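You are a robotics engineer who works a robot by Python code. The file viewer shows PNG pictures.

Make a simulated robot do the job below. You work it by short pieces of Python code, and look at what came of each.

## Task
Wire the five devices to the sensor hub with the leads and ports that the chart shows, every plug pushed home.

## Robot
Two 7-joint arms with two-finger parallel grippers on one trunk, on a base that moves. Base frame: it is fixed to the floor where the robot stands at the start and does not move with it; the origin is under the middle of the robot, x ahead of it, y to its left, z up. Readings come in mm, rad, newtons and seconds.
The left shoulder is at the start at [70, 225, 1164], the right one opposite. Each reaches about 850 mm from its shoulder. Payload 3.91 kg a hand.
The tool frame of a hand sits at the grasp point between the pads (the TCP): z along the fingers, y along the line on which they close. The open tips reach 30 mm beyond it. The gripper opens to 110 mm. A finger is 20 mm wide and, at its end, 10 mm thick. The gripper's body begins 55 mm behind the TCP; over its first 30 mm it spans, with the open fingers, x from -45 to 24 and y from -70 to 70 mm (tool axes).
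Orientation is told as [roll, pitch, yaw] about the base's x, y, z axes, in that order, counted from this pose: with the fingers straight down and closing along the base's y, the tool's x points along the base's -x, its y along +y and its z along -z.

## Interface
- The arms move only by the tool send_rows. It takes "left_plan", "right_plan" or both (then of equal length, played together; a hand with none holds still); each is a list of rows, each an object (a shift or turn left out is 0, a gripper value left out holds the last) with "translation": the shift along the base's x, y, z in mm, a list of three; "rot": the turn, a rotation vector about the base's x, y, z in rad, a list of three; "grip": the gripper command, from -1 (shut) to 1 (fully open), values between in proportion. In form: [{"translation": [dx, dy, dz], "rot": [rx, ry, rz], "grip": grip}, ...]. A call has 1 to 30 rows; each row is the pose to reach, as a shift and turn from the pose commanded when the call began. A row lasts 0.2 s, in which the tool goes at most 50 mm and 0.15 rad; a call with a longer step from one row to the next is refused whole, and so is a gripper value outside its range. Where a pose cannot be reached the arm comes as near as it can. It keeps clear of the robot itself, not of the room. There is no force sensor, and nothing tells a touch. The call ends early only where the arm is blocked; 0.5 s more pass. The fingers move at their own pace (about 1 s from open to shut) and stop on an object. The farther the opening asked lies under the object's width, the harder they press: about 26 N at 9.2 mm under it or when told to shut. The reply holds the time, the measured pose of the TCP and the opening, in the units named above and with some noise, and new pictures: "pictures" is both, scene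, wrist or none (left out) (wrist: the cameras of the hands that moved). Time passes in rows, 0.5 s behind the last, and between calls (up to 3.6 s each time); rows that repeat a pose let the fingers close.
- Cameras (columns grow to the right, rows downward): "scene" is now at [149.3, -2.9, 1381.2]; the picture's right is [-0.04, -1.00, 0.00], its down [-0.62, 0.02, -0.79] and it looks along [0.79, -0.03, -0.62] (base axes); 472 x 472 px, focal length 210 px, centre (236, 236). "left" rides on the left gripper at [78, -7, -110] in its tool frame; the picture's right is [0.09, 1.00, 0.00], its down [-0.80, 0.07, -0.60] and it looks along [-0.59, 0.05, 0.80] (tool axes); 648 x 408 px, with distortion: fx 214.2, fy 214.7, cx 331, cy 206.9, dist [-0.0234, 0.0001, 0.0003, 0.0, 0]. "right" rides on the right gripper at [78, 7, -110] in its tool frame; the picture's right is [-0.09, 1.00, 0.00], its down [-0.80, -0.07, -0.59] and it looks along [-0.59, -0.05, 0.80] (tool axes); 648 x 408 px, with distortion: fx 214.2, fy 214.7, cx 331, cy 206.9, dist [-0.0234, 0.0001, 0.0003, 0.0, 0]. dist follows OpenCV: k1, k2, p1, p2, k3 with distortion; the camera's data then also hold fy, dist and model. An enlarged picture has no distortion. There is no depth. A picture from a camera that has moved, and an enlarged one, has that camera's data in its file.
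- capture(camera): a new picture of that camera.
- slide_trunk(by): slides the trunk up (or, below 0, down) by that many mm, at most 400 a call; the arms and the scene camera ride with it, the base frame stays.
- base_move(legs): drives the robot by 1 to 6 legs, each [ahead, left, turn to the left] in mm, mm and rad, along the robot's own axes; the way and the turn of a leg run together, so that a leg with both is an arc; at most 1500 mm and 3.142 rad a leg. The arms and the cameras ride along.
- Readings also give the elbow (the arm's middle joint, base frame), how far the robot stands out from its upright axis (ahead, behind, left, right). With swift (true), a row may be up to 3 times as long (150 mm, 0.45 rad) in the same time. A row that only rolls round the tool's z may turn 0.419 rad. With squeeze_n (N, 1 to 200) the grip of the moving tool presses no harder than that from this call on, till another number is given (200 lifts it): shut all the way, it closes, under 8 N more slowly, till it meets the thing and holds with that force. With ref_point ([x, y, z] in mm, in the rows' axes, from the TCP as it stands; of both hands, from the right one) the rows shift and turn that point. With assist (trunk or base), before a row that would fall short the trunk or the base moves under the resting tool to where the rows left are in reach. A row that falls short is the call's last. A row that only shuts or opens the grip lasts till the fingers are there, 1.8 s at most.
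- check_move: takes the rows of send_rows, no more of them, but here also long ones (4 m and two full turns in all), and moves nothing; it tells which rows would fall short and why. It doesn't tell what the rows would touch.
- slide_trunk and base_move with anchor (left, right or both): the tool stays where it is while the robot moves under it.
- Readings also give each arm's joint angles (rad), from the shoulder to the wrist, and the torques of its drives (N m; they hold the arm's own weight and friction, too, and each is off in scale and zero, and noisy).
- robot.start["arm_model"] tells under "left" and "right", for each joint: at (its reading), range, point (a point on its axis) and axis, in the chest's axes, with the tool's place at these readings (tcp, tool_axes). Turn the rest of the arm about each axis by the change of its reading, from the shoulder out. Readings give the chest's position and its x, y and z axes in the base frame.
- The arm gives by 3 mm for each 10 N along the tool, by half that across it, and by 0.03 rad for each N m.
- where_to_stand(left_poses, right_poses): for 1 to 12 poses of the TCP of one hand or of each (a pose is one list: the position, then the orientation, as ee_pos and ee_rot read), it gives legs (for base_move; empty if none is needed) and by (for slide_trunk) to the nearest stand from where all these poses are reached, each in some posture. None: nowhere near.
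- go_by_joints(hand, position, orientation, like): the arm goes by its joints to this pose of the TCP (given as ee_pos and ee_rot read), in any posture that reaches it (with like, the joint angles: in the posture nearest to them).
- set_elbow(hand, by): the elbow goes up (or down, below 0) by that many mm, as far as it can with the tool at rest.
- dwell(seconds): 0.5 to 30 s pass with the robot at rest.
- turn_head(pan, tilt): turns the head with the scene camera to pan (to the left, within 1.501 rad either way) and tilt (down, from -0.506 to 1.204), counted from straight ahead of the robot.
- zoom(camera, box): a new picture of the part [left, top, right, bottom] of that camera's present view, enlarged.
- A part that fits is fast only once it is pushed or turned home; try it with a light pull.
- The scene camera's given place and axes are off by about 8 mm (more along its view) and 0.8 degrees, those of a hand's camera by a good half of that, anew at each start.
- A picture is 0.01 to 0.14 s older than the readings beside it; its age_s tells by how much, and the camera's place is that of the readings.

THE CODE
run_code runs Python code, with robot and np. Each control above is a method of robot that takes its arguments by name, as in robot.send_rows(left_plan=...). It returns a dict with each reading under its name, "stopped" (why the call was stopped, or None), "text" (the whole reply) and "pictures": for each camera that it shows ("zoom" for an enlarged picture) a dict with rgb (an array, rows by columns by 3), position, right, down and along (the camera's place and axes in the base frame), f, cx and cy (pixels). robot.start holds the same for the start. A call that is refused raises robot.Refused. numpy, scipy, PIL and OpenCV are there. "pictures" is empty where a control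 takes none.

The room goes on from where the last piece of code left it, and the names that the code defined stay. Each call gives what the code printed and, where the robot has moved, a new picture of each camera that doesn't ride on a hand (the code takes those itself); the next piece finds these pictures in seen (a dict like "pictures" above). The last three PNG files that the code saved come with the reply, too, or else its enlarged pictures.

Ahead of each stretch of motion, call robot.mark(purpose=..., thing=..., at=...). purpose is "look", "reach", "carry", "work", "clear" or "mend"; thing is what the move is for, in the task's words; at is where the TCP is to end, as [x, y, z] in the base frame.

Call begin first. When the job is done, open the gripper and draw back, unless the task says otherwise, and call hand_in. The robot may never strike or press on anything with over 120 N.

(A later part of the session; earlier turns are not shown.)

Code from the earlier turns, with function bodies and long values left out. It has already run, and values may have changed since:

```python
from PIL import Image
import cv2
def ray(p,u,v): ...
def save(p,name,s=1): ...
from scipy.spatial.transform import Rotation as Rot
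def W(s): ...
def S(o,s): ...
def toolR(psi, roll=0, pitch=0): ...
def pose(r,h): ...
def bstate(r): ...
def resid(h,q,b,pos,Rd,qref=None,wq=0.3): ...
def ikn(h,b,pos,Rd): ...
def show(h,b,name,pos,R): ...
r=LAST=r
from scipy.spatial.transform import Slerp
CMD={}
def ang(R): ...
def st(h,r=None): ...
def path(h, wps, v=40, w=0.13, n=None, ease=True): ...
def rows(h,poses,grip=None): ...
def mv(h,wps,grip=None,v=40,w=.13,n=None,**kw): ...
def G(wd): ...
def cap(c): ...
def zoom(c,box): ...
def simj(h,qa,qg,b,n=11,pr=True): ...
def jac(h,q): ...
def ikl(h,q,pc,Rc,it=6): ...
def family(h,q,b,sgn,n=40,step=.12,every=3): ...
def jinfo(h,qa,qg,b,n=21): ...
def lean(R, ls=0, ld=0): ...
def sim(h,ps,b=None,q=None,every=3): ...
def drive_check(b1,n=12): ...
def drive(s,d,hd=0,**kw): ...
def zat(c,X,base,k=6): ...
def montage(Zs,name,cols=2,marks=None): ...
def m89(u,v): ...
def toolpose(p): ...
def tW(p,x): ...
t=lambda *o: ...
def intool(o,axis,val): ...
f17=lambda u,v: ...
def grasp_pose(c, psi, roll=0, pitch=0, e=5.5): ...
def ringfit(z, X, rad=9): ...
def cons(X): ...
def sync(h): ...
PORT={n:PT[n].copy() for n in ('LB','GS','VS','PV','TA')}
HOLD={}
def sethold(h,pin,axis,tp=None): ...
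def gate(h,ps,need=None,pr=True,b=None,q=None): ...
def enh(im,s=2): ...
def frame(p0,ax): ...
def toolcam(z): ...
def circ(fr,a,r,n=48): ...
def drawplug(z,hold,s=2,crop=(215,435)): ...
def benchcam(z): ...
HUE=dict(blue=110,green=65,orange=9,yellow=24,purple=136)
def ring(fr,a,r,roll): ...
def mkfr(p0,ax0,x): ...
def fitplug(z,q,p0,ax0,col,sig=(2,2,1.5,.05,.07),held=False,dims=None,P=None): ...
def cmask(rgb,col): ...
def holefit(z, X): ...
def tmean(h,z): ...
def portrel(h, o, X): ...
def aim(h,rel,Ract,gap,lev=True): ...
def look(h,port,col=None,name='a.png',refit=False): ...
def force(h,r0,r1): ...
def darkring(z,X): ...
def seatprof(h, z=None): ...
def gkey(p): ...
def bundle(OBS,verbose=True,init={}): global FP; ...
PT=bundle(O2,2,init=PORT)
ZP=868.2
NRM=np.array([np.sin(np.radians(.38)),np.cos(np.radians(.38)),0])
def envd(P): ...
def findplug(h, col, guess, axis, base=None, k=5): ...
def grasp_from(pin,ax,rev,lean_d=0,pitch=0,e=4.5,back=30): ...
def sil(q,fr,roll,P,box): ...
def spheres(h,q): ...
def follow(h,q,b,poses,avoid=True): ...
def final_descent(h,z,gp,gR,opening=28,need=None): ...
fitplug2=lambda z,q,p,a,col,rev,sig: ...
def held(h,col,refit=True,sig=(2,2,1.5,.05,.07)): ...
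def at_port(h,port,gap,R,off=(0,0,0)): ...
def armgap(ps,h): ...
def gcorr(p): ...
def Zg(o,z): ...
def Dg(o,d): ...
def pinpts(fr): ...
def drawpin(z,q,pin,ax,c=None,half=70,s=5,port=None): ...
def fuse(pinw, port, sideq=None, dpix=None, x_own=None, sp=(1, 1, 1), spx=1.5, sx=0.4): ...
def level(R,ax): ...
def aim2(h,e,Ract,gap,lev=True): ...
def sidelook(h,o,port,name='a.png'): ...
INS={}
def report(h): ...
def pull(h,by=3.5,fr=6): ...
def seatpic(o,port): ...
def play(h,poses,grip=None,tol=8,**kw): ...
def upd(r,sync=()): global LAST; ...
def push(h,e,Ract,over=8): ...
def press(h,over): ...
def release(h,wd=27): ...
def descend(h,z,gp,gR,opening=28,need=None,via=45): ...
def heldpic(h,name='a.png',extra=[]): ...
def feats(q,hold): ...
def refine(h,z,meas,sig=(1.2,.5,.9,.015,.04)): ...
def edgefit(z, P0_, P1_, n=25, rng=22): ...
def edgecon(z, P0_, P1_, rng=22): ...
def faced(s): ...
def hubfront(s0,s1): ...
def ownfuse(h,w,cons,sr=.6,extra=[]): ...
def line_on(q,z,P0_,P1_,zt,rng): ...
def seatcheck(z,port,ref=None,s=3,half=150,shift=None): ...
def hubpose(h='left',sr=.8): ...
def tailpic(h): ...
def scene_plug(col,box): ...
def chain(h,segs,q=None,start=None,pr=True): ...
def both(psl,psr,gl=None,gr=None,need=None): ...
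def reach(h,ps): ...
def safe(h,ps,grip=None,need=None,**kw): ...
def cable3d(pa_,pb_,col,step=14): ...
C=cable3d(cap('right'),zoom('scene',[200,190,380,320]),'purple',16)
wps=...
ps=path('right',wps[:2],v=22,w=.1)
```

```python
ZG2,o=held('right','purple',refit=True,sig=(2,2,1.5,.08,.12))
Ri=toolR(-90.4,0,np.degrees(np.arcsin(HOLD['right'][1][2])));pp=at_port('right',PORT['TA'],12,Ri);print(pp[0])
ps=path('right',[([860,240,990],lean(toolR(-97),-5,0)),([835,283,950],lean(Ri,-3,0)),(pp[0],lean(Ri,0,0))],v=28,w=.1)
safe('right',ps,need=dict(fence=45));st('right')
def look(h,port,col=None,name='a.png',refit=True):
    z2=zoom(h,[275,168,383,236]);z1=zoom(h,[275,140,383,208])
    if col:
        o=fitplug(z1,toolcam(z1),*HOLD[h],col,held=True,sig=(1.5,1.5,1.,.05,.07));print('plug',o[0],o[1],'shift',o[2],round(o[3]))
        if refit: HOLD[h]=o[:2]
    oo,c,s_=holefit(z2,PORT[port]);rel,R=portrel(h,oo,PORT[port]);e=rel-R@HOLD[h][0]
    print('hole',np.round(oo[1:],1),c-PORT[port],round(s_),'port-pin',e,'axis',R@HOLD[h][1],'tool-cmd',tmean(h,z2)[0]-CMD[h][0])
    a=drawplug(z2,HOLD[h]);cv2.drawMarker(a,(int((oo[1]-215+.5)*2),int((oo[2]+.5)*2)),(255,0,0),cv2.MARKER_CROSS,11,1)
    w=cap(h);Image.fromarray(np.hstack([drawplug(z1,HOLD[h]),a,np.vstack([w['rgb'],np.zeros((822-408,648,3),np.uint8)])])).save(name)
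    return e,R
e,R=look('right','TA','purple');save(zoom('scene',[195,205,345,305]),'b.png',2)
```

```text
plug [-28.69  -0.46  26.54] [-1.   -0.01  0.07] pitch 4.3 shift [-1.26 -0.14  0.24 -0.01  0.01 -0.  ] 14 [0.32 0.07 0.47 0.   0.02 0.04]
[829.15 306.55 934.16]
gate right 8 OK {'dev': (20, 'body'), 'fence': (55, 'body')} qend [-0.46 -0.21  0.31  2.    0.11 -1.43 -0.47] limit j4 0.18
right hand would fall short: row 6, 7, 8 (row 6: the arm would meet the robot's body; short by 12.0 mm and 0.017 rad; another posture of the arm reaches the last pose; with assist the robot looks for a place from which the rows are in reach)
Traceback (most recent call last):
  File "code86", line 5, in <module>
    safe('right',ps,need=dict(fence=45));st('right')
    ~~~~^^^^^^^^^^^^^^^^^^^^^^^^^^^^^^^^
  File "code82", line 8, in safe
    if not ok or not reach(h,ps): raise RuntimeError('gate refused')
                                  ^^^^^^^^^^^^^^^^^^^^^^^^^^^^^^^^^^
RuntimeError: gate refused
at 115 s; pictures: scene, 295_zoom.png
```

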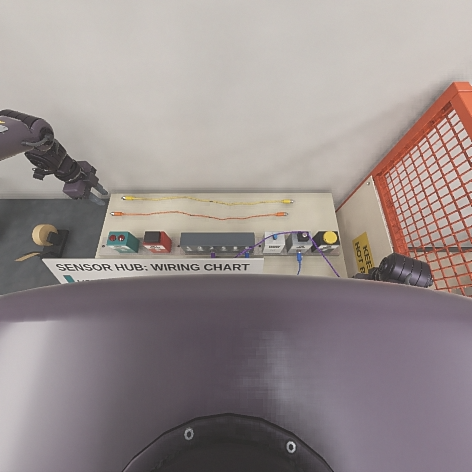

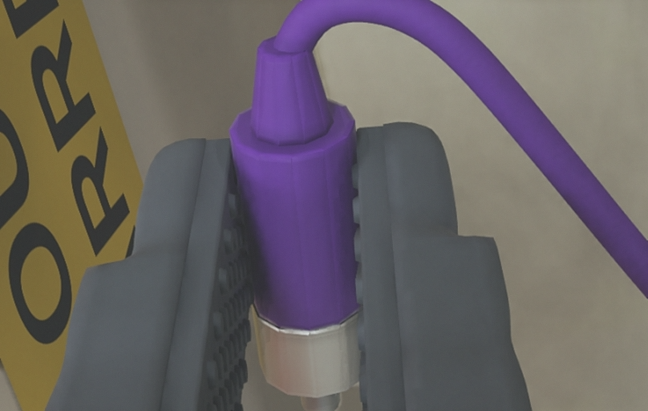

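```python
Ri=lean(toolR(-90.4,0,4.5),-8,0);pp=at_port('right',PORT['TA'],12,Ri);print(pp[0])
ps=path('right',[([855,240,990],lean(toolR(-97),-9,0)),([830,283,950],Ri),pp],v=28,w=.1)
safe('right',ps,need=dict(fence=45));st('right')
def look(h,port,col=None,name='a.png',refit=True):
    z2=zoom(h,[275,168,383,236]);z1=zoom(h,[275,140,383,208])
    if col:
        o=fitplug(z1,toolcam(z1),*HOLD[h],col,held=True,sig=(1.5,1.5,1.,.05,.07));print('plug',o[0],o[1],'shift',o[2],round(o[3]))
        if refit: HOLD[h]=o[:2]
    oo,c,s_=holefit(z2,PORT[port]);rel,R=portrel(h,oo,PORT[port]);e=rel-R@HOLD[h][0]
    print('hole',np.round(oo[1:],1),c-PORT[port],round(s_),'port-pin',e,'axis',R@HOLD[h][1],'tool-cmd',tmean(h,z2)[0]-CMD[h][0])
    a=drawplug(z2,HOLD[h]);cv2.drawMarker(a,(int((oo[1]-215+.5)*2),int((oo[2]+.5)*2)),(255,0,0),cv2.MARKER_CROSS,11,1)
    w=cap(h);Image.fromarray(np.hstack([drawplug(z1,HOLD[h]),a,np.vstack([w['rgb'],np.zeros((822-408,648,3),np.uint8)])])).save(name)
    return e,R
e,R=look('right','TA','purple');save(zoom('scene',[195,205,345,305]),'b.png',2)
```

```text
[825.79 306.46 933.72]
gate right 8 OK {'dev': (19, 'body'), 'fence': (57, 'body')} qend [-0.55  0.09  0.06  2.01  0.18 -1.39 -0.18] limit j4 0.18
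 dq [-0.01 -0.01  0.02  0.01 -0.01 -0.   -0.02]
right tcp [825.8 306.4 934. ] psi/lean s/lean d [-89.6  -7.8  -4. ] w 13.8 q [-0.56  0.08  0.07  2.02  0.17 -1.39 -0.2 ] el [ 772.  -63. 1180.] b [ 524.7     5.69   -0.   1441.5 ] {'dev': (21, 'body')}
plug [-28.72  -0.48  27.51] [-0.99 -0.01  0.1 ] shift [ 0.12  0.01 -0.08 -0.   -0.03 -0.01] 69
hole [336.1 306.4] [ 1.2  0.  -1.3] 61 port-pin [ 0.41 13.6   0.39] axis [ 0.02  1.   -0.03] tool-cmd [ 0.32 -0.04  0.24]
at 118 s; pictures: scene, a.png, b.png
```

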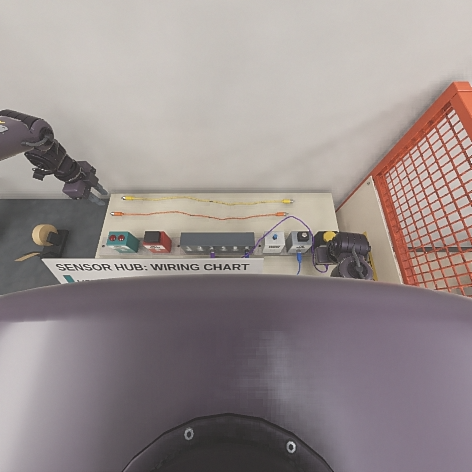

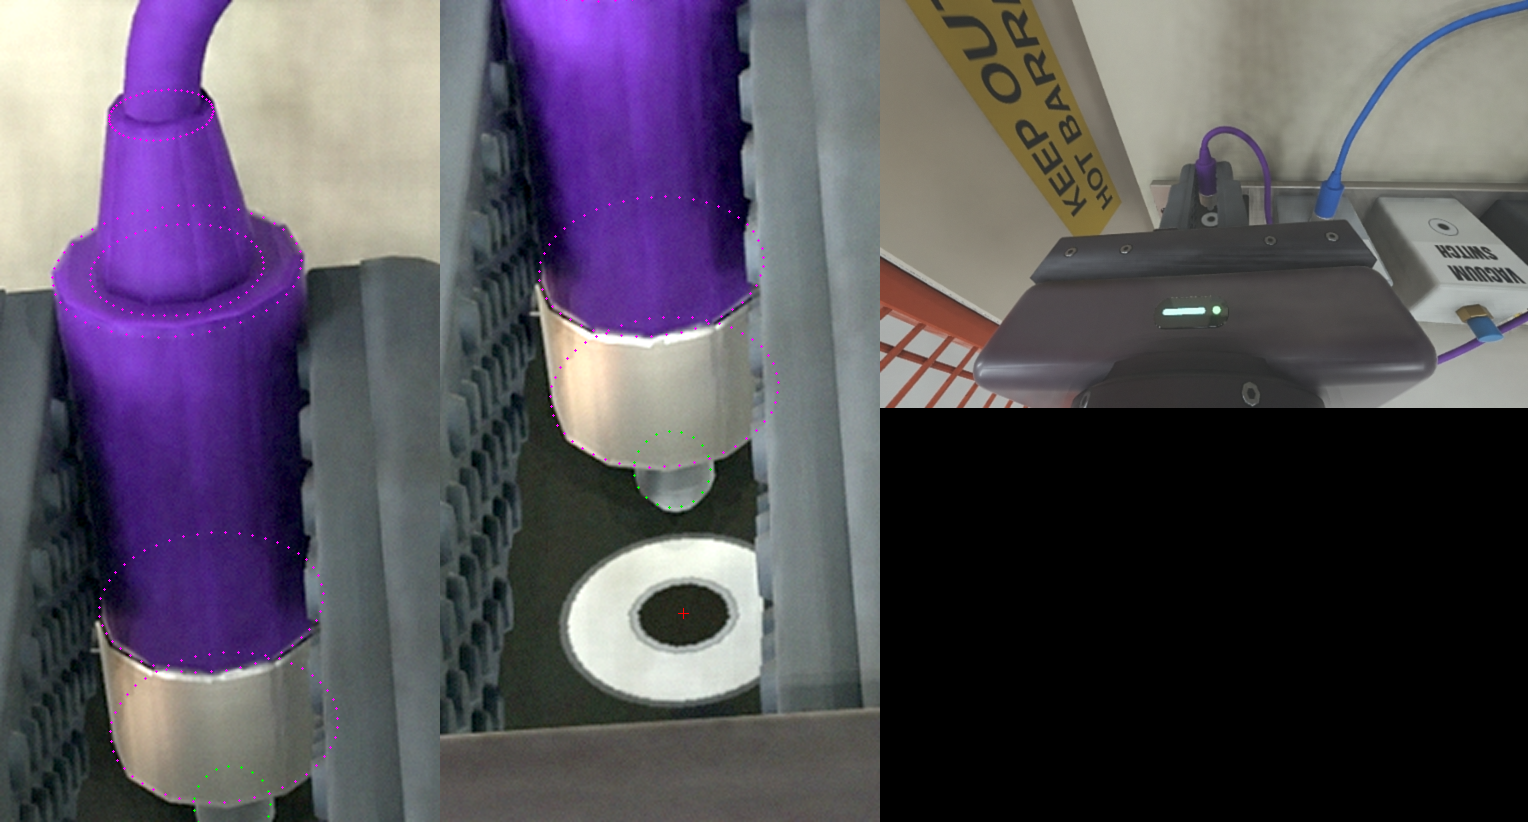

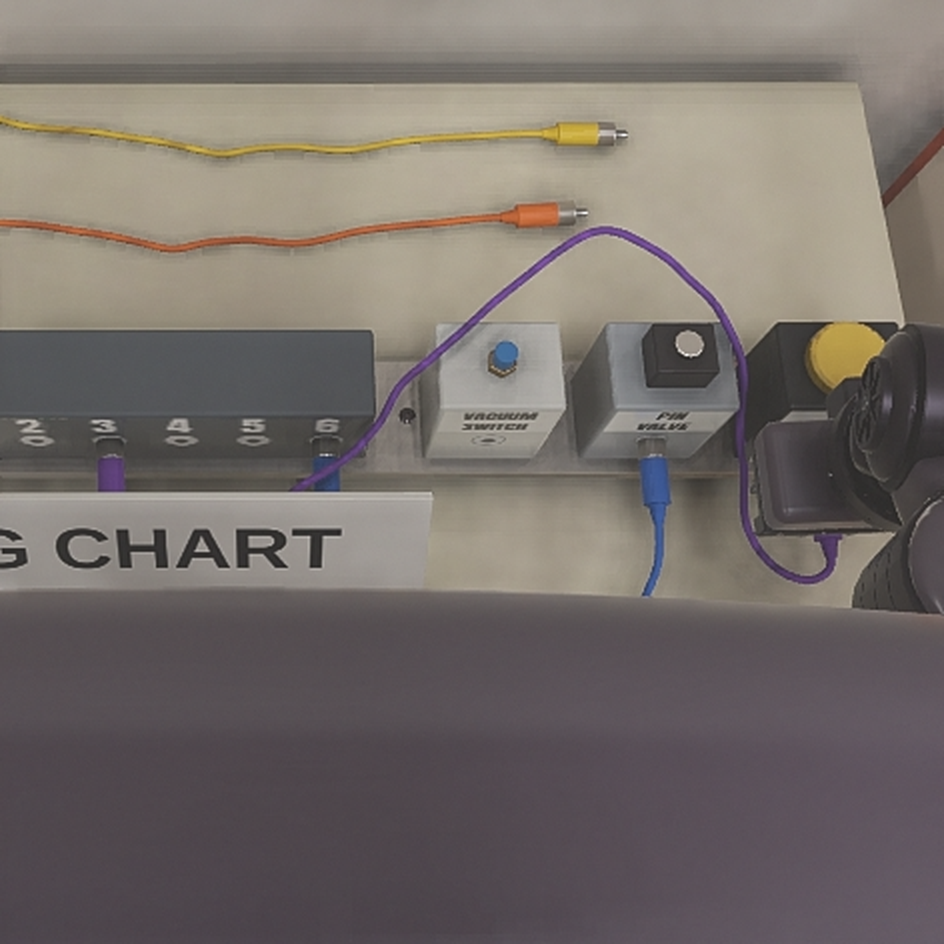

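```python
HOLD['right']=(np.array([-28.6,-.47,26.9]),np.array([-.9965,-.008,.083]))
e,R=look('right','TA',None)
pa=aim2('right',e,R,2.2);safe('right',path('right',[pa],n=3))
e,R=look('right','TA',None)
```

```text
hole [336.1 306.4] [ 1.2  0.  -1.3] 61 port-pin [ 0.51 13.76 -0.2 ] axis [ 0.01  1.   -0.01] tool-cmd [ 0.32 -0.04  0.24]
gate right 3 OK {'dev': (15, 'body')} qend [-0.52  0.09  0.06  1.99  0.17 -1.38 -0.18] limit j2 0.49
 dq [-0.02 -0.01  0.02  0.01 -0.01  0.01 -0.02]
hole [337.  265.6] [0.1  0.   0.95] 45 port-pin [-0.57  4.96  0.67] axis [0. 1. 0.] tool-cmd [ 0.44 -0.04 -0.01]
at 119 s; pictures: scene, a.png
```

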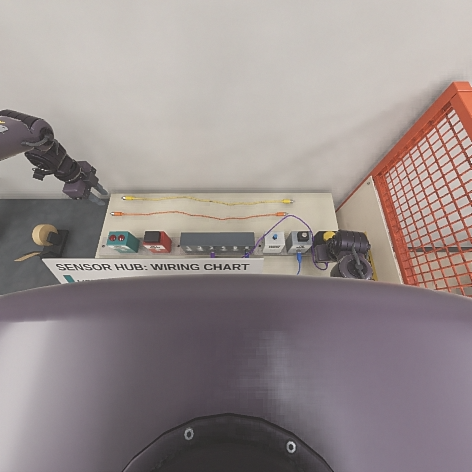

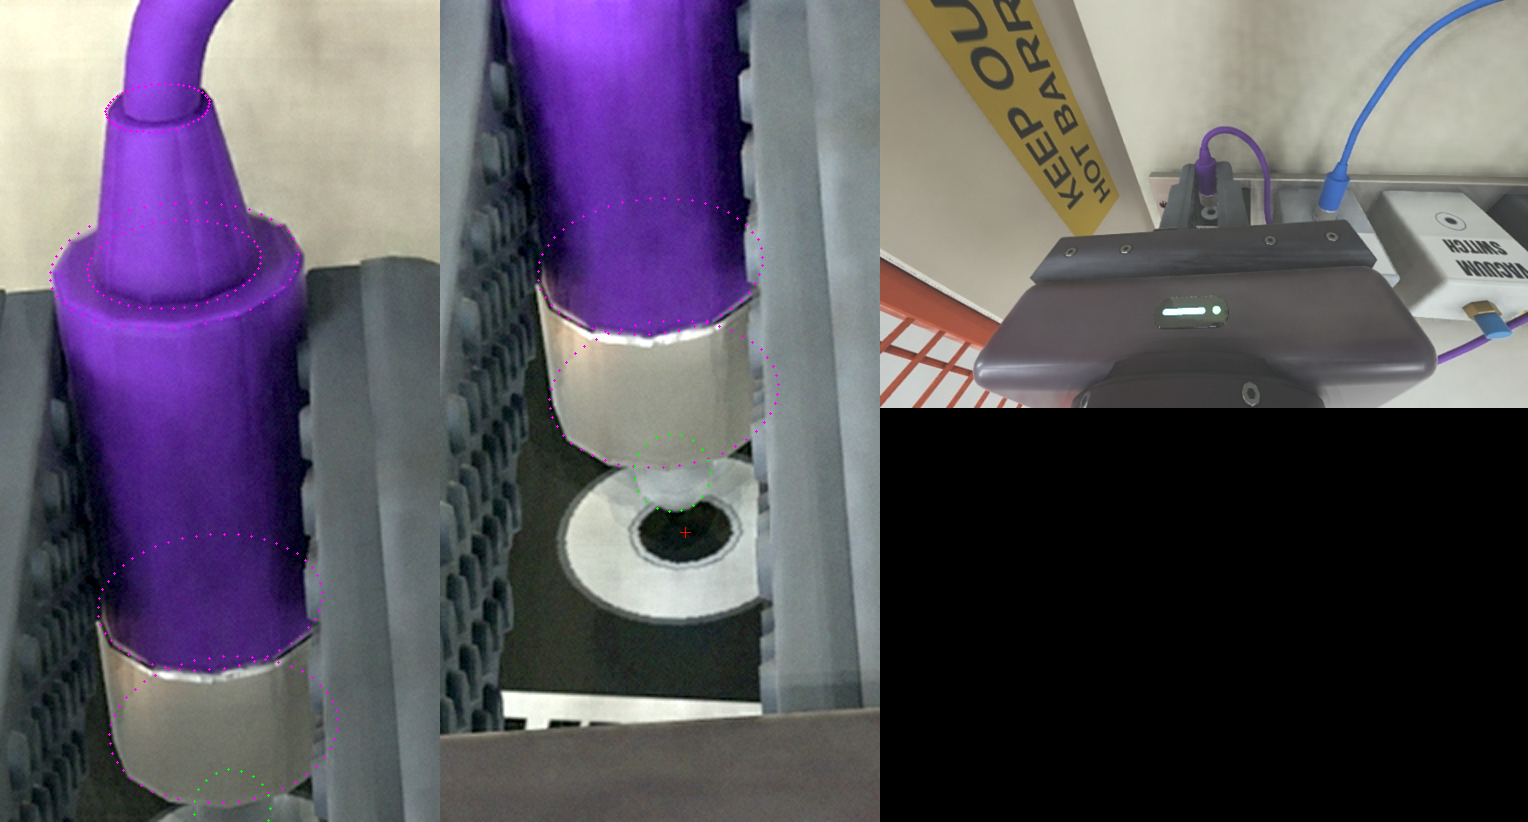

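```python
robot.mark(purpose='work',thing='push the purple plug into the tag aerial',at=list(W(CMD['right'][0]+NRM*12)))
push('right',e*[.7,1,.7],R,8.5);za=seatprof('right')
I=INS['right'];safe('right',[(I['seat']+NRM*t,I['R']) for t in (5,0,-2.5,-4)],need=dict(dev=-2),tol=20);report('right');zb=seatprof('right')
Image.fromarray(np.hstack([enh(z['rgb'][110:340,215:435],3) for z in (za,zb)])).save('a.png')
```

```text
gate right 8 OK {'dev': (9, 'body')} qend [-0.45  0.1   0.05  1.95  0.18 -1.41 -0.18] limit j2 0.49
 dq [-0.02 -0.    0.01  0.02 -0.01 -0.02 -0.01]
force [ 0.84 20.54 -5.42] pin [831.14 358.32 910.97] cmd-seat 8.500000000000014 w 13.8
6.4:59 6.6:58 6.8:55 7.0:55 7.2:56 7.4:57 7.6:58 7.8:60 8.0:64 8.2:69 8.4:72 8.6:70 8.8:65 9.0:58 9.2:54 9.4:52 9.6:51 9.8:50 10.0:50 10.2:51 10.4:51 10.6:51 10.8:52 11.0:52 11.2:52 11.4:52 11.6:52 11.8:52 12.0:52 12.2:52 12.4:52 12.6:52 12.8:52
gate right 4 OK {'dev': (12, 'body')} qend [-0.49  0.1   0.05  1.97  0.17 -1.39 -0.18] limit j2 0.50
 dq [-0.02 -0.01  0.02  0.02 -0.01  0.01 -0.02]
force [ 0.58 -2.84 -0.3 ] pin [830.9  358.32 911.36] cmd-seat -3.999999999999977 w 13.8
6.4:59 6.6:56 6.8:55 7.0:55 7.2:57 7.4:58 7.6:59 7.8:60 8.0:63 8.2:67 8.4:69 8.6:70 8.8:69 9.0:65 9.2:60 9.4:55 9.6:53 9.8:52 10.0:51 10.2:51 10.4:51 10.6:51 10.8:52 11.0:52 11.2:52 11.4:52 11.6:52 11.8:52 12.0:52 12.2:52 12.4:52 12.6:51 12.8:51
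at 121 s; pictures: scene, a.png
```

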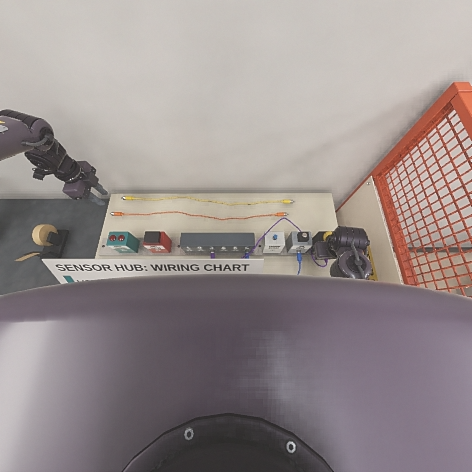

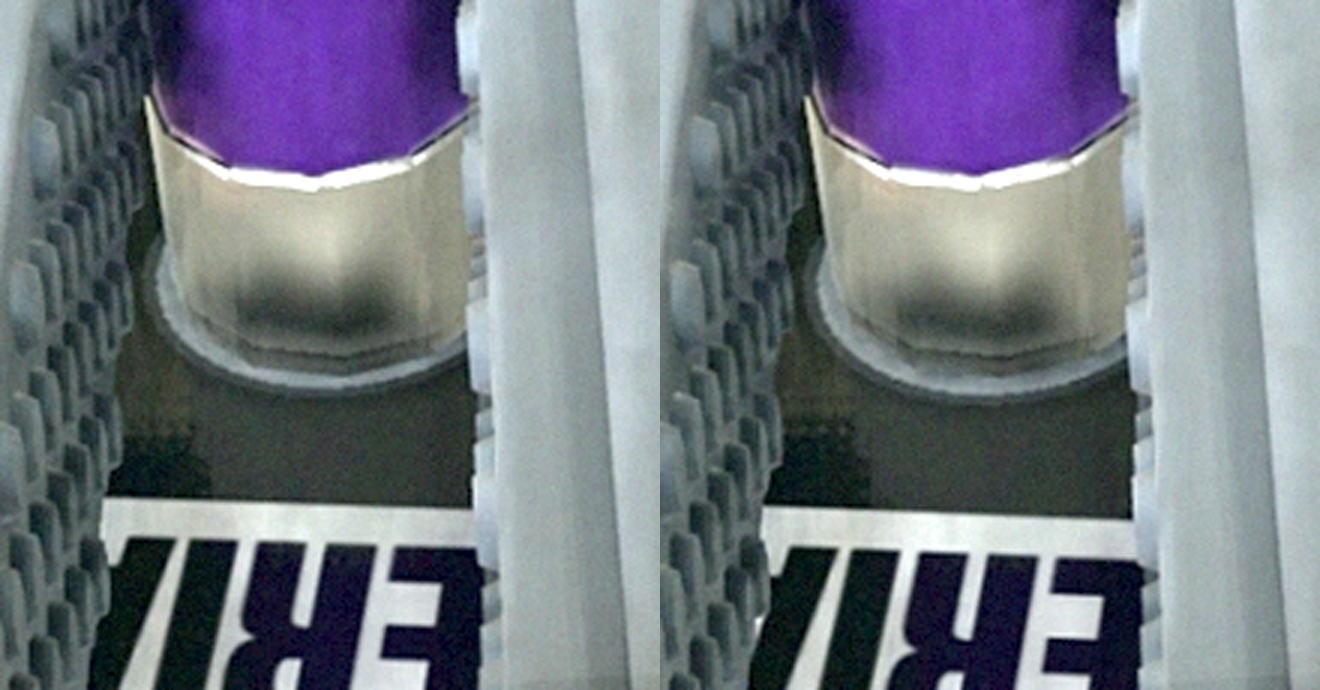

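```python
p0,Rr=INS['right']['seat'],INS['right']['R']
wps=[(p0-Rr[:,2]*55,Rr),([810,345,1050],lean(toolR(-110),-7,-10)),([760,420,1075],lean(toolR(-160),-3,-15)),([740,455,1065],lean(toolR(180),-2,-12))]
chain('right',[wps],start=(p0,Rr))
robot.mark(purpose='clear',thing='purple plug in the tag aerial',at=list(W(wps[0][0])))
release('right')
robot.mark(purpose='mend',thing='purple lead, hooked behind the devices',at=list(W([735,465,990])))
ps=path('right',wps,v=38,w=.13);safe('right',ps,grip=[None]*4+[G(36)]*(len(ps)-4),need=dict(fence=45));st('right')
R14=cap('right');S2=zoom('scene',[200,175,350,300]);montage([R14,S2],'a.png');C=cable3d(R14,S2,'purple',14);print(C.round())
```

```text
gate right 17 OK {'dev': (18, 'body')} qend [-0.    0.23 -0.32  1.98  0.69 -1.76  1.24] limit j4 0.24
gate right 4 OK {'dev': (15, 'body')} qend [-0.48  0.1   0.05  1.97  0.17 -1.4  -0.18] limit j2 0.50
 dq [-0.02 -0.01  0.01  0.02 -0.01  0.01 -0.01]
gate right 16 OK {'dev': (18, 'body')} qend [ 0.    0.23 -0.32  1.97  0.7  -1.76  1.24] limit j6 0.25
 dq [-0.02  0.    0.01  0.03 -0.   -0.01 -0.01]
right tcp [ 740.4  455.8 1065.3] psi/lean s/lean d [-179.8   -1.9  -11.9] w 35.5 q [-0.02  0.24 -0.31  2.    0.69 -1.76  1.23] el [ 814.   89. 1146.] b [ 524.7     5.69   -0.   1441.6 ] {}
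[[817. 295. 902.]
 [807. 301. 894.]
 [801. 311. 888.]
 [800. 319. 882.]
 [826. 326. 917.]
 [639. 411. 966.]
 [644. 416. 965.]
 [650. 423. 959.]
 [656. 428. 961.]
 [664. 436. 956.]
 [669. 441. 953.]
 [676. 447. 956.]
 [681. 451. 953.]
 [686. 455. 950.]
 [716. 456. 924.]
 [707. 458. 934.]]
at 127 s; pictures: scene, a.png
```

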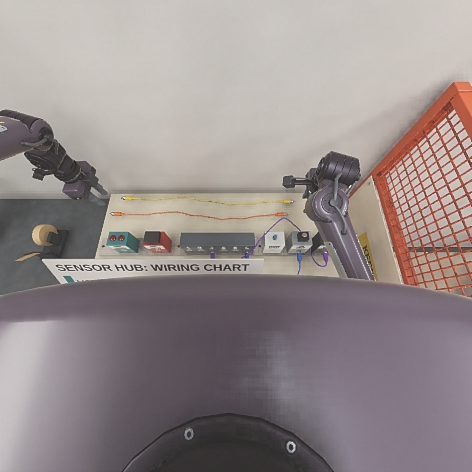

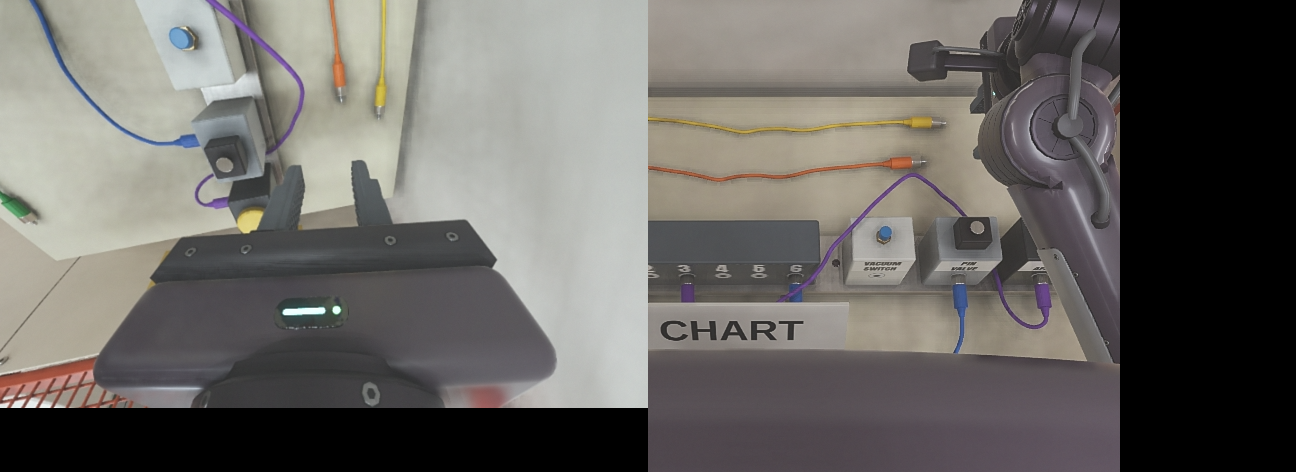

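```python
c,a,z=scene_plug('orange',[245,180,324,259]);a=a*np.sign(a[0]);print(c,a)
pinR,axR=findplug('right','orange',c+30.3*a,a,R14,6);imR=Image.open('a.png').copy()
L13=cap('left');pinL,axL=findplug('left','orange',PT['oL'],[-1,0,0],L13);imL=Image.open('a.png').copy();Image.fromarray(np.vstack([imL,imR])).save('a.png')
gpR,gRR=grasp_from(pinR,axR,False,0,8,5.);gpL,gRL=grasp_from(pinL,axL,True,-1.5,6,5.);print(gpR,ang(gRR),gpL,ang(gRL))
wL=[(gpL+[0,0,60],gRL),([62,490,1100],toolR(180,0,6)),([68,400,1150],toolR(180,0,6)),([72,310,1140],toolR(178,0,6))]
wR=[(gpR+[0,0,60],gRR),([702,490,1070],lean(toolR(181,0,4),0,-16)),([705,400,1085],lean(toolR(182,0,2),0,-18)),([705,310,1045],lean(toolR(185,0,2),0,-8))]
pL_=PORT['H1']+[0,-60,25];pR_=PORT['VS']+[0,-50,25]
wL2=[([130,295,1040],toolR(150,0,8)),([260,300,980],toolR(110,0,8)),(pL_,toolR(89.6,0,6))]
wR2=[([700,280,990],toolR(-150,0,2)),([675,280,955],toolR(-115,0,6)),(pR_,toolR(-90.4,0,8))]
chain('left',[[(gpL,gRL)],wL,wL2]);chain('right',[[(gpR+[0,0,60],gRR),(gpR,gRR)],wR,wR2]);
```

```text
[696.63 511.97 868.2 ] [ 1.    0.08 -0.  ]
plug [729.12 516.49 868.51] [ 1.    0.06 -0.  ] az 3.3 cost 50
plug [ 25.25 523.23 868.  ] [-1.    0.04 -0.01] az 177.8 cost 169
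[695.7  514.53 892.96] [-176.65   -7.99   -0.47] [ 52.59 521.51 893.05] [177.61  -6.05  -1.26]
gate left 6 OK {'wall': (40, 'j6')} qend [ 1.12  0.66 -2.09  0.54 -0.75  0.52  0.13] limit j3 0.48
gate left 14 NO {} qend [ 1.8   1.8  -1.9   2.   -1.49  0.01  0.18] limit j5 -0.02
gate left 15 OK {'chart': (21, 'j6'), 'gus': (30, 'body')} qend [ 1.25  0.7  -2.12  1.9  -0.96 -0.36 -0.44] limit j5 0.01
gate right 8 OK {} qend [ 0.28 -0.04 -0.32  1.12  0.53 -1.41  1.3 ] limit j6 0.26
gate right 13 OK {'fence': (40, 'el')} qend [-0.34  0.51 -0.58  2.31  0.8  -1.7   1.43] limit j4 0.20
gate right 15 OK {'chart': (37, 'cam'), 'dev': (33, 'body'), 'fence': (44, 'el')} qend [-0.43  0.3  -0.51  2.01  0.22 -1.37  0.37] limit j4 0.21
at 127 s; pictures: a.png
```

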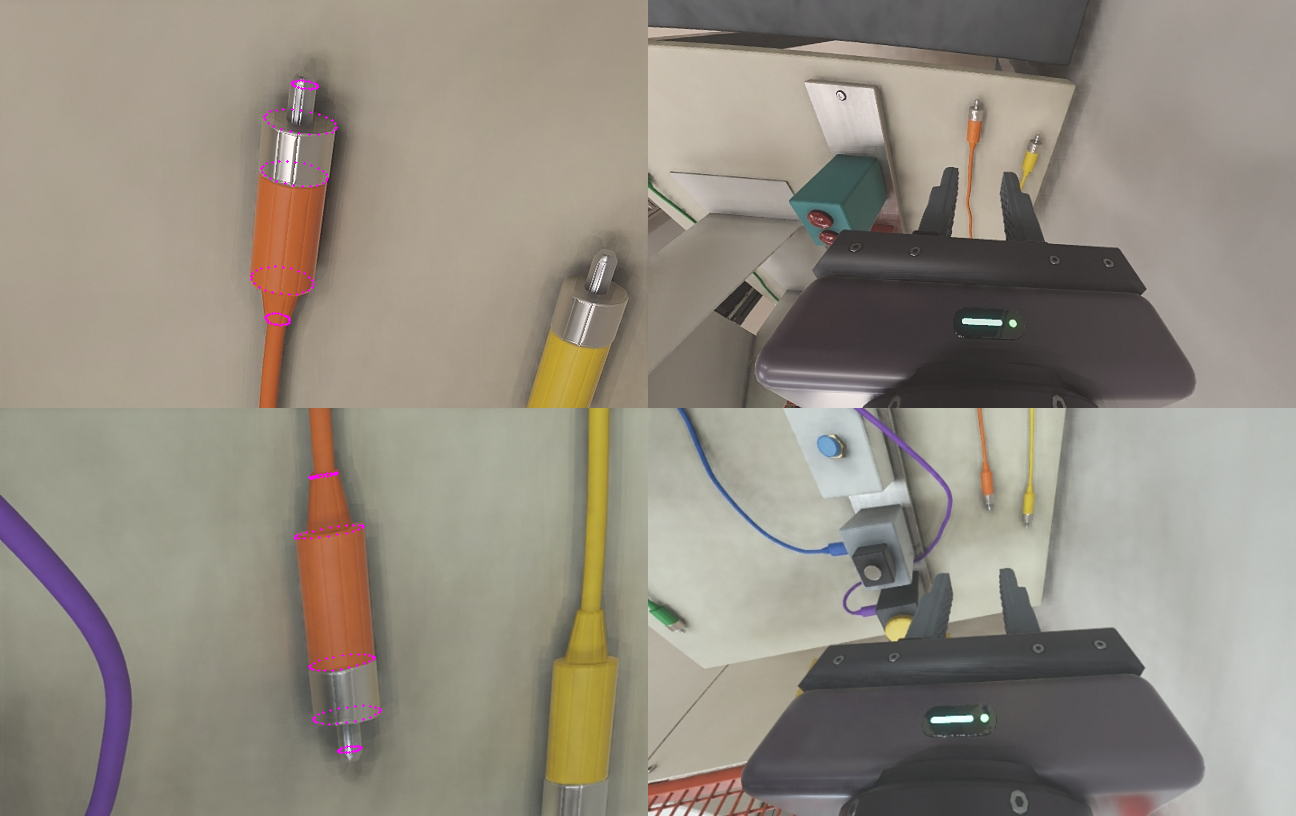

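```python
def both(psl,psr,gl=None,gr=None,need=None,tol=8):
    okl,Ql,_=gate('left',psl,need);okr,Qr,_=gate('right',psr,need)
    m=min((np.linalg.norm(spheres('left',a)[0][2:,None]-spheres('right',b_)[0][None,2:],axis=2)-spheres('left',a)[1][2:,None]-spheres('right',b_)[1][None,2:]).min() for a,b_ in zip(Ql,Qr))
    pl,pr_=rows('left',psl,gl),rows('right',psr,gr);t=robot.check_move(left_plan=pl,right_plan=pr_)['text']
    if not(okl and okr and m>35 and t.startswith('every row')): raise RuntimeError('gate refused %s %s'%(m,t))
    r=robot.send_rows(left_plan=pl,right_plan=pr_);CMD['left']=psl[-1];CMD['right']=psr[-1];upd(r);bad=False
    for h,Q in(('left',Ql),('right',Qr)):
        e=np.linalg.norm(pose(r,h)[0]-CMD[h][0]);print(h,'off',round(e,1),'dq',np.array(r[h+'_joint angles'])-Q[-1])
        if r.get('stopped') or e>tol: CMD[h]=pose(r,h);bad=True
    if bad: raise RuntimeError('fell short')
    return r
wL=[(gpL+[0,0,60],gRL),([62,490,1085],lean(toolR(180,0,6),0,-6)),([68,400,1120],lean(toolR(180,0,6),0,-10)),([70,305,1105],lean(toolR(178,0,6),0,-6))]
wR=[(gpR+[0,0,60],toolR(183,0,5)),([702,490,1070],lean(toolR(181,0,1),0,-16)),([705,400,1085],lean(toolR(182,0,-1),0,-18)),([705,305,1045],lean(toolR(185,0,-1),0,-8))]
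wL2=[([110,305,1030],toolR(155,0,10)),([250,305,990],toolR(112,0,10)),(pL_,toolR(89.6,0,6))]
wR2=[([705,280,990],toolR(-150,0,0)),([680,280,955],toolR(-115,0,5)),(pR_,toolR(-90.4,0,8))]
o1=chain('left',[[(gpL,gRL)],wL,wL2]);o2=chain('right',[[(gpR+[0,0,60],gRR),(gpR,gRR)],wR,wR2])
if all(x[0] for x in o1+o2):
    robot.mark(purpose='reach',thing='both plugs of the orange lead',at=list(W(gpR)))
    for h,z in(('left',L13),('right',R14)):
        t=toolpose(z)[0].copy();t[2]=(t[2]+pose(LAST,h)[0][2]+CMD[h][0][2])/3;CMD[h]=(t,CMD[h][1])
    n=6;both(path('left',[(gpL-gRL[:,2]*32,gRL)],n=n),path('right',[(gpR+[8,-4,100],lean(gRR,3,-4)),(gpR-gRR[:,2]*32,gRR)],n=n),G(30),G(30))
    R15=cap('right');L14=cap('left')
    pinR,axR=findplug('right','orange',pinR,axR,R15,4);imR=Image.open('a.png').copy()
    pinL,axL=findplug('left','orange',pinL,axL,L14,4);imL=Image.open('a.png').copy();Image.fromarray(np.vstack([imL,imR])).save('a.png')
```

```text
gate left 6 OK {'wall': (40, 'j6')} qend [ 1.12  0.66 -2.09  0.54 -0.75  0.52  0.13] limit j3 0.48
gate left 14 OK {} qend [ 1.66  1.89 -1.91  2.04 -1.25 -0.05  0.1 ] limit j5 0.22
gate left 15 OK {'chart': (37, 'j6'), 'gus': (38, 'body')} qend [ 1.25  0.7  -2.12  1.9  -0.95 -0.36 -0.44] limit j5 0.24
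gate right 8 OK {} qend [ 0.28 -0.04 -0.32  1.12  0.53 -1.41  1.3 ] limit j6 0.26
gate right 13 OK {'fence': (68, 'el')} qend [-0.43  0.4  -0.47  2.33  0.75 -1.67  1.33] limit j4 0.18
gate right 15 OK {'chart': (42, 'cam'), 'dev': (33, 'body'), 'fence': (72, 'el')} qend [-0.43  0.31 -0.5   2.01  0.19 -1.37  0.4 ] limit j4 0.19
gate left 6 OK {'wall': (39, 'j6')} qend [ 1.21  0.77 -2.07  0.71 -0.81  0.45  0.12] limit j5 0.49
gate right 6 OK {} qend [ 0.27  0.   -0.38  1.23  0.58 -1.52  1.29] limit j6 0.26
left off 1.3 dq [ 0.01  0.07  0.03  0.11 -0.01 -0.07  0.01]
right off 3.0 dq [-0.02  0.01 -0.01  0.04  0.02 -0.01 -0.02]
plug [727.74 515.21 869.57] [ 1.    0.05 -0.  ] az 2.9 cost 63
plug [ 25.14 522.44 869.02] [-1.    0.03 -0.01] az 178.0 cost 178
at 129 s; pictures: scene, a.png
```

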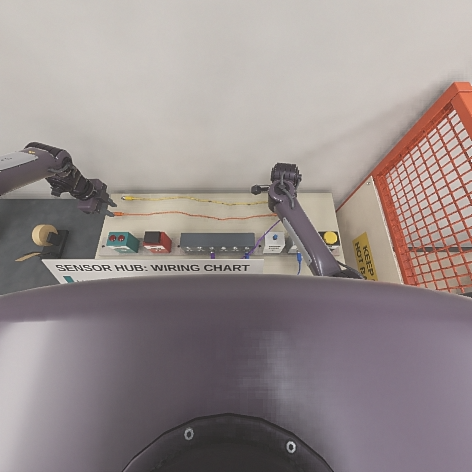

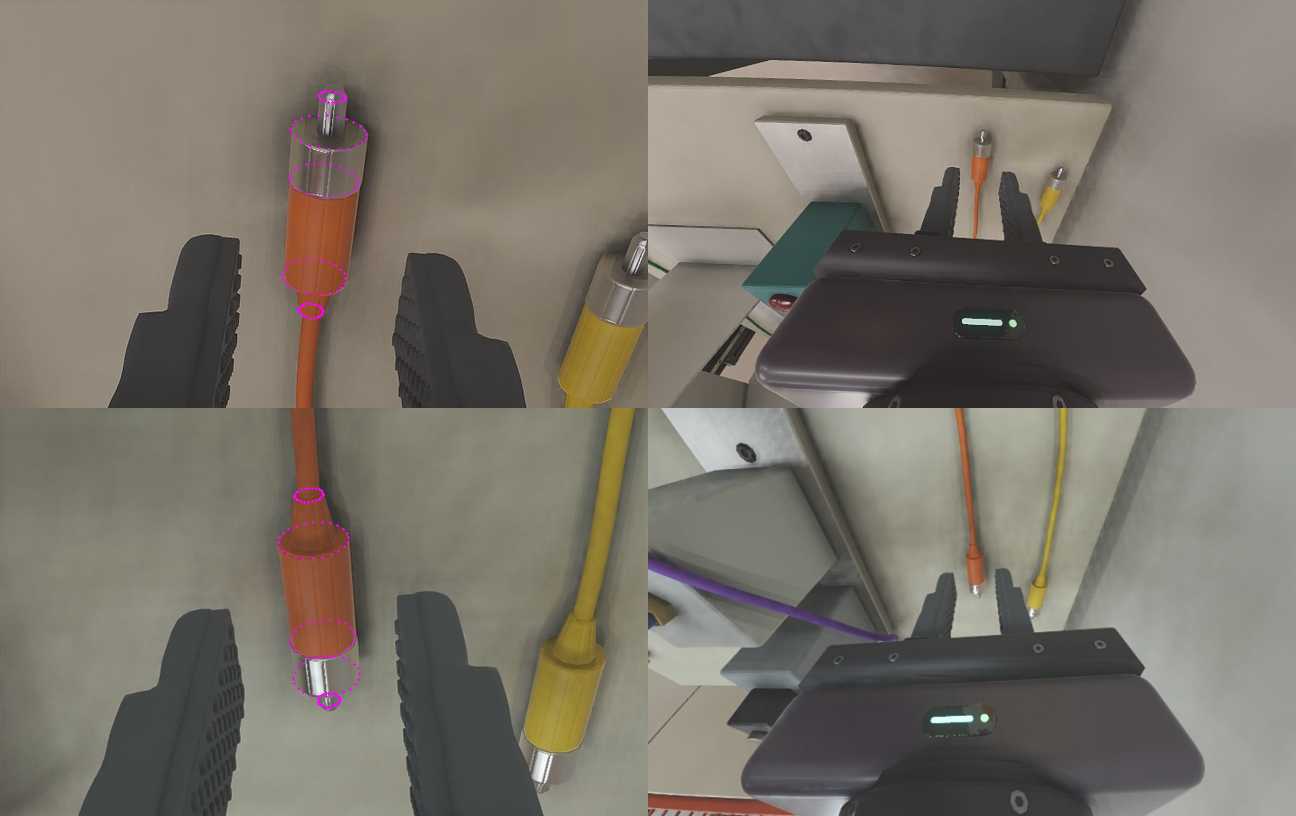

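```python
def cmask(rgb,col):
    hsv=cv2.cvtColor(cv2.GaussianBlur(rgb,(0,0),.7),cv2.COLOR_RGB2HSV).astype(np.float32)
    dh=np.abs((hsv[...,0]-HUE[col]+90)%180-90);s0={'yellow':112,'orange':112}.get(col,48)
    return np.clip((hsv[...,1]-s0)/24+.5,0,1)*(dh<(10 if col in('yellow','orange') else 20))*(hsv[...,2]>12)
pinR[2]=pinL[2]=ZP;axR[2]=axL[2]=0
pinR,axR=findplug('right','orange',pinR,axR,R15,4);pinL,axL=findplug('left','orange',pinL,axL,L14,4)
gpR,gRR=grasp_from(pinR,axR,False,0,8,5.);gpL,gRL=grasp_from(pinL,axL,True,-1.5,6,5.)
for h,z in(('left',L14),('right',R15)):
    t=toolpose(z)[0].copy();t[2]=(t[2]+pose(LAST,h)[0][2]+CMD[h][0][2])/3;print(h,t-CMD[h][0]);CMD[h]=(t,CMD[h][1])
ks=(24,12,4,0)
both([(gpL-gRL[:,2]*k,gRL) for k in ks],[(gpR-gRR[:,2]*k,gRR) for k in ks])
both([(gpL,gRL)],[(gpR,gRR)],-1,-1);st('left');st('right')
sethold('left',pinL,axL);sethold('right',pinR,axR);print(HOLD);COL={'left':'orange','right':'orange'}
ZGr,o=held('right','orange',refit=False);ZGl=zoom('left',[277,141,385,209])
Image.fromarray(np.hstack([drawplug(ZGl,HOLD['left']),drawplug(ZGr,HOLD['right']),drawplug(ZGr,o[:2])])).save('a.png')
```

```text
plug [728.54 515.05 868.42] [1.   0.05 0.  ] az 2.9 cost 9
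plug [ 25.73 522.62 868.38] [-1.    0.04 -0.  ] az 178.0 cost 12
left [-0.19 -0.33  0.16]
right [-1.18 -0.77 -0.32]
gate left 4 OK {} qend [ 1.11  0.67 -2.08  0.54 -0.75  0.51  0.13] limit j3 0.49
gate right 4 OK {} qend [ 0.28 -0.04 -0.32  1.12  0.56 -1.41  1.28] limit j2 0.36
left off 2.3 dq [ 0.02  0.08  0.04  0.14 -0.01 -0.09  0.01]
right off 1.0 dq [-0.03  0.01 -0.01  0.04  0.01 -0.01 -0.01]
gate left 1 OK {} qend [ 1.11  0.67 -2.07  0.54 -0.76  0.51  0.12] limit j3 0.50
gate right 1 OK {} qend [ 0.28 -0.04 -0.32  1.12  0.56 -1.41  1.28] limit j2 0.36
left off 2.4 dq [ 0.02  0.08  0.03  0.14 -0.01 -0.08  0.01]
right off 1.1 dq [-0.02  0.01 -0.01  0.04  0.01 -0.01 -0.01]
left tcp [ 52.5 518.7 892.8] psi/lean s/lean d [177.9  -6.1  -1. ] w 13.7 q [ 1.14  0.75 -2.04  0.68 -0.76  0.43  0.13] el [ 107.  290. 1335.] b [ 524.7     5.69   -0.   1441.6 ] {'dev': (57, 'body'), 'wall': (61, 'body')}
right tcp [695.7 512.8 893.7] psi/lean s/lean d [-176.9   -8.    -0.2] w 13.5 q [ 0.25 -0.03 -0.33  1.16  0.56 -1.42  1.27] el [ 736.  170. 1155.] b [ 524.7     5.69   -0.   1441.6 ] {'dev': (48, 'body'), 'wall': (62, 'body')}
{'right': (array([-29.74,  -0.  ,  28.95]), array([-0.99, -0.  ,  0.14])), 'left': (array([29.82,  0.01, 21.68]), array([ 0.99,  0.  , -0.1 ]))}
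plug [-28.36  -0.3   27.88] [-0.99 -0.01  0.13] pitch 7.7 shift [-1.51 -0.14  0.75 -0.01  0.   -0.01] 16 [0.34 0.08 0.47 0.   0.02 0.04]
at 132 s; pictures: scene, a.png
```

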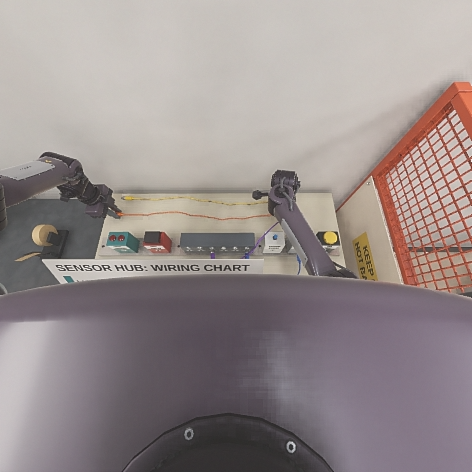

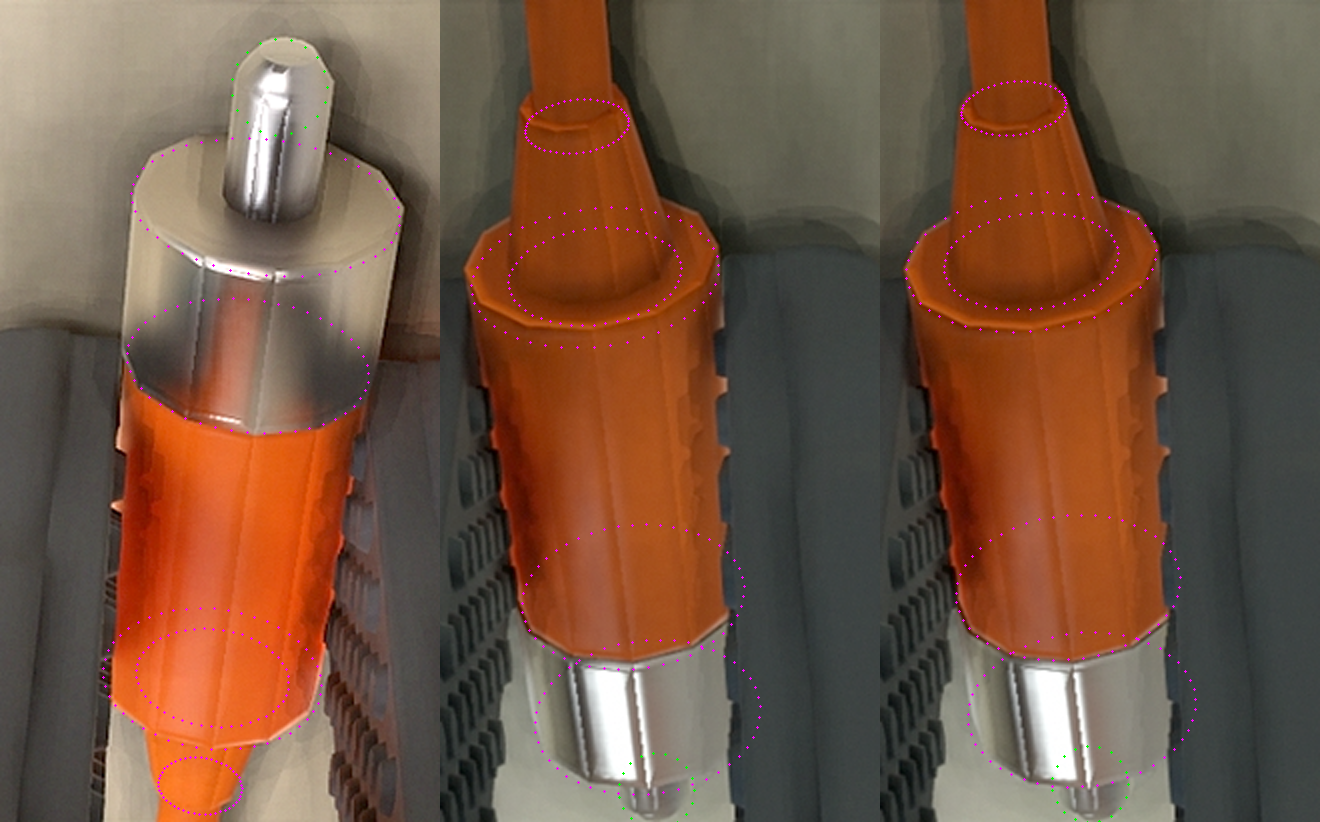

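```python
HOLD['right']=o[:2];refine('left',ZGl,np.array([37,275,434,746,134,404.]))
def path2(wl,wr,v=35,w=.125):
    P={h:[CMD[h]]+[(np.array(a,float),b_) for a,b_ in ww] for h,ww in(('left',wl),('right',wr))}
    L=[max(max(np.linalg.norm(P[h][i+1][0]-P[h][i][0])/v,Rot.from_matrix(P[h][i+1][1]@P[h][i][1].T).magnitude()/w,1e-3) for h in P) for i in range(len(wl))]
    T=np.r_[0,np.cumsum(L)];n=int(np.ceil(T[-1]))+2;wt=np.ones(n)
    if n>=4: wt[[0,-1]]=.35;wt[[1,-2]]=.75
    u=np.minimum(np.cumsum(wt)/wt.sum()*T[-1],T[-1]);out=[]
    for h in('left','right'):
        sl=Slerp(T,Rot.from_matrix([x[1] for x in P[h]]));ps=np.array([x[0] for x in P[h]]);out.append([(np.array([np.interp(t,T,ps[:,k]) for k in range(3)]),sl(t).as_matrix()) for t in u])
    return out
def cone(h,pz): return pz[0]+pz[1]@(HOLD[h][0]-52.3*HOLD[h][1])
wL[0]=(gpL+[2,0,60],gRL);wR[0]=(gpR+[-2,0,60],toolR(183,0,5))
psl,psr=path2(wL,wR);print('span now',np.linalg.norm(cone('left',CMD['left'])-cone('right',CMD['right'])),[round(np.linalg.norm(cone('left',a)-cone('right',b_))) for a,b_ in zip(psl,psr)])
robot.mark(purpose='carry',thing='orange lead over the devices to hub port 1 and the vacuum switch',at=list(W(pL_)))
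both(psl,psr,need=dict(fence=45));st('left');st('right')
montage([cap('left'),cap('right'),zoom('scene',[90,140,350,330])],'a.png')
```

```text
hold (array([29.88,  0.09, 22.07]), array([ 0.99,  0.  , -0.11])) pitch -6.3 [-0.57 -0.28  1.17 -0.06  0.69 -0.74]
span now 596.8792489125461 [596, 594, 592, 592, 592, 592, 592, 591, 590, 589, 589, 589, 589, 589]
gate left 14 OK {} qend [ 1.64  1.89 -1.9   2.04 -1.24 -0.05  0.1 ] limit j5 0.23
gate right 14 OK {'fence': (65, 'el')} qend [-0.42  0.41 -0.48  2.33  0.79 -1.67  1.32] limit j4 0.18
left off 1.2 dq [ 0.04  0.04 -0.03  0.03 -0.02 -0.02 -0.  ]
right off 1.3 dq [-0.03 -0.01  0.02  0.01 -0.    0.02 -0.02]
left tcp [  70.   303.8 1105.1] psi/lean s/lean d [177.4  -5.9  -5.4] w 13.7 q [ 1.68  1.92 -1.92  2.07 -1.26 -0.06  0.1 ] el [   7.   -1. 1425.] b [ 524.7     5.69   -0.   1442.2 ] {'chart': (63, 'body')}
right tcp [ 706.1  305.4 1045.5] psi/lean s/lean d [-174.9    0.9   -8. ] w 13.5 q [-0.45  0.4  -0.46  2.34  0.78 -1.66  1.3 ] el [ 856.  -27. 1184.] b [ 524.7     5.69   -0.   1442.2 ] {'chart': (57, 'cam'), 'fence': (67, 'el')}
at 135 s; pictures: scene, a.png
```

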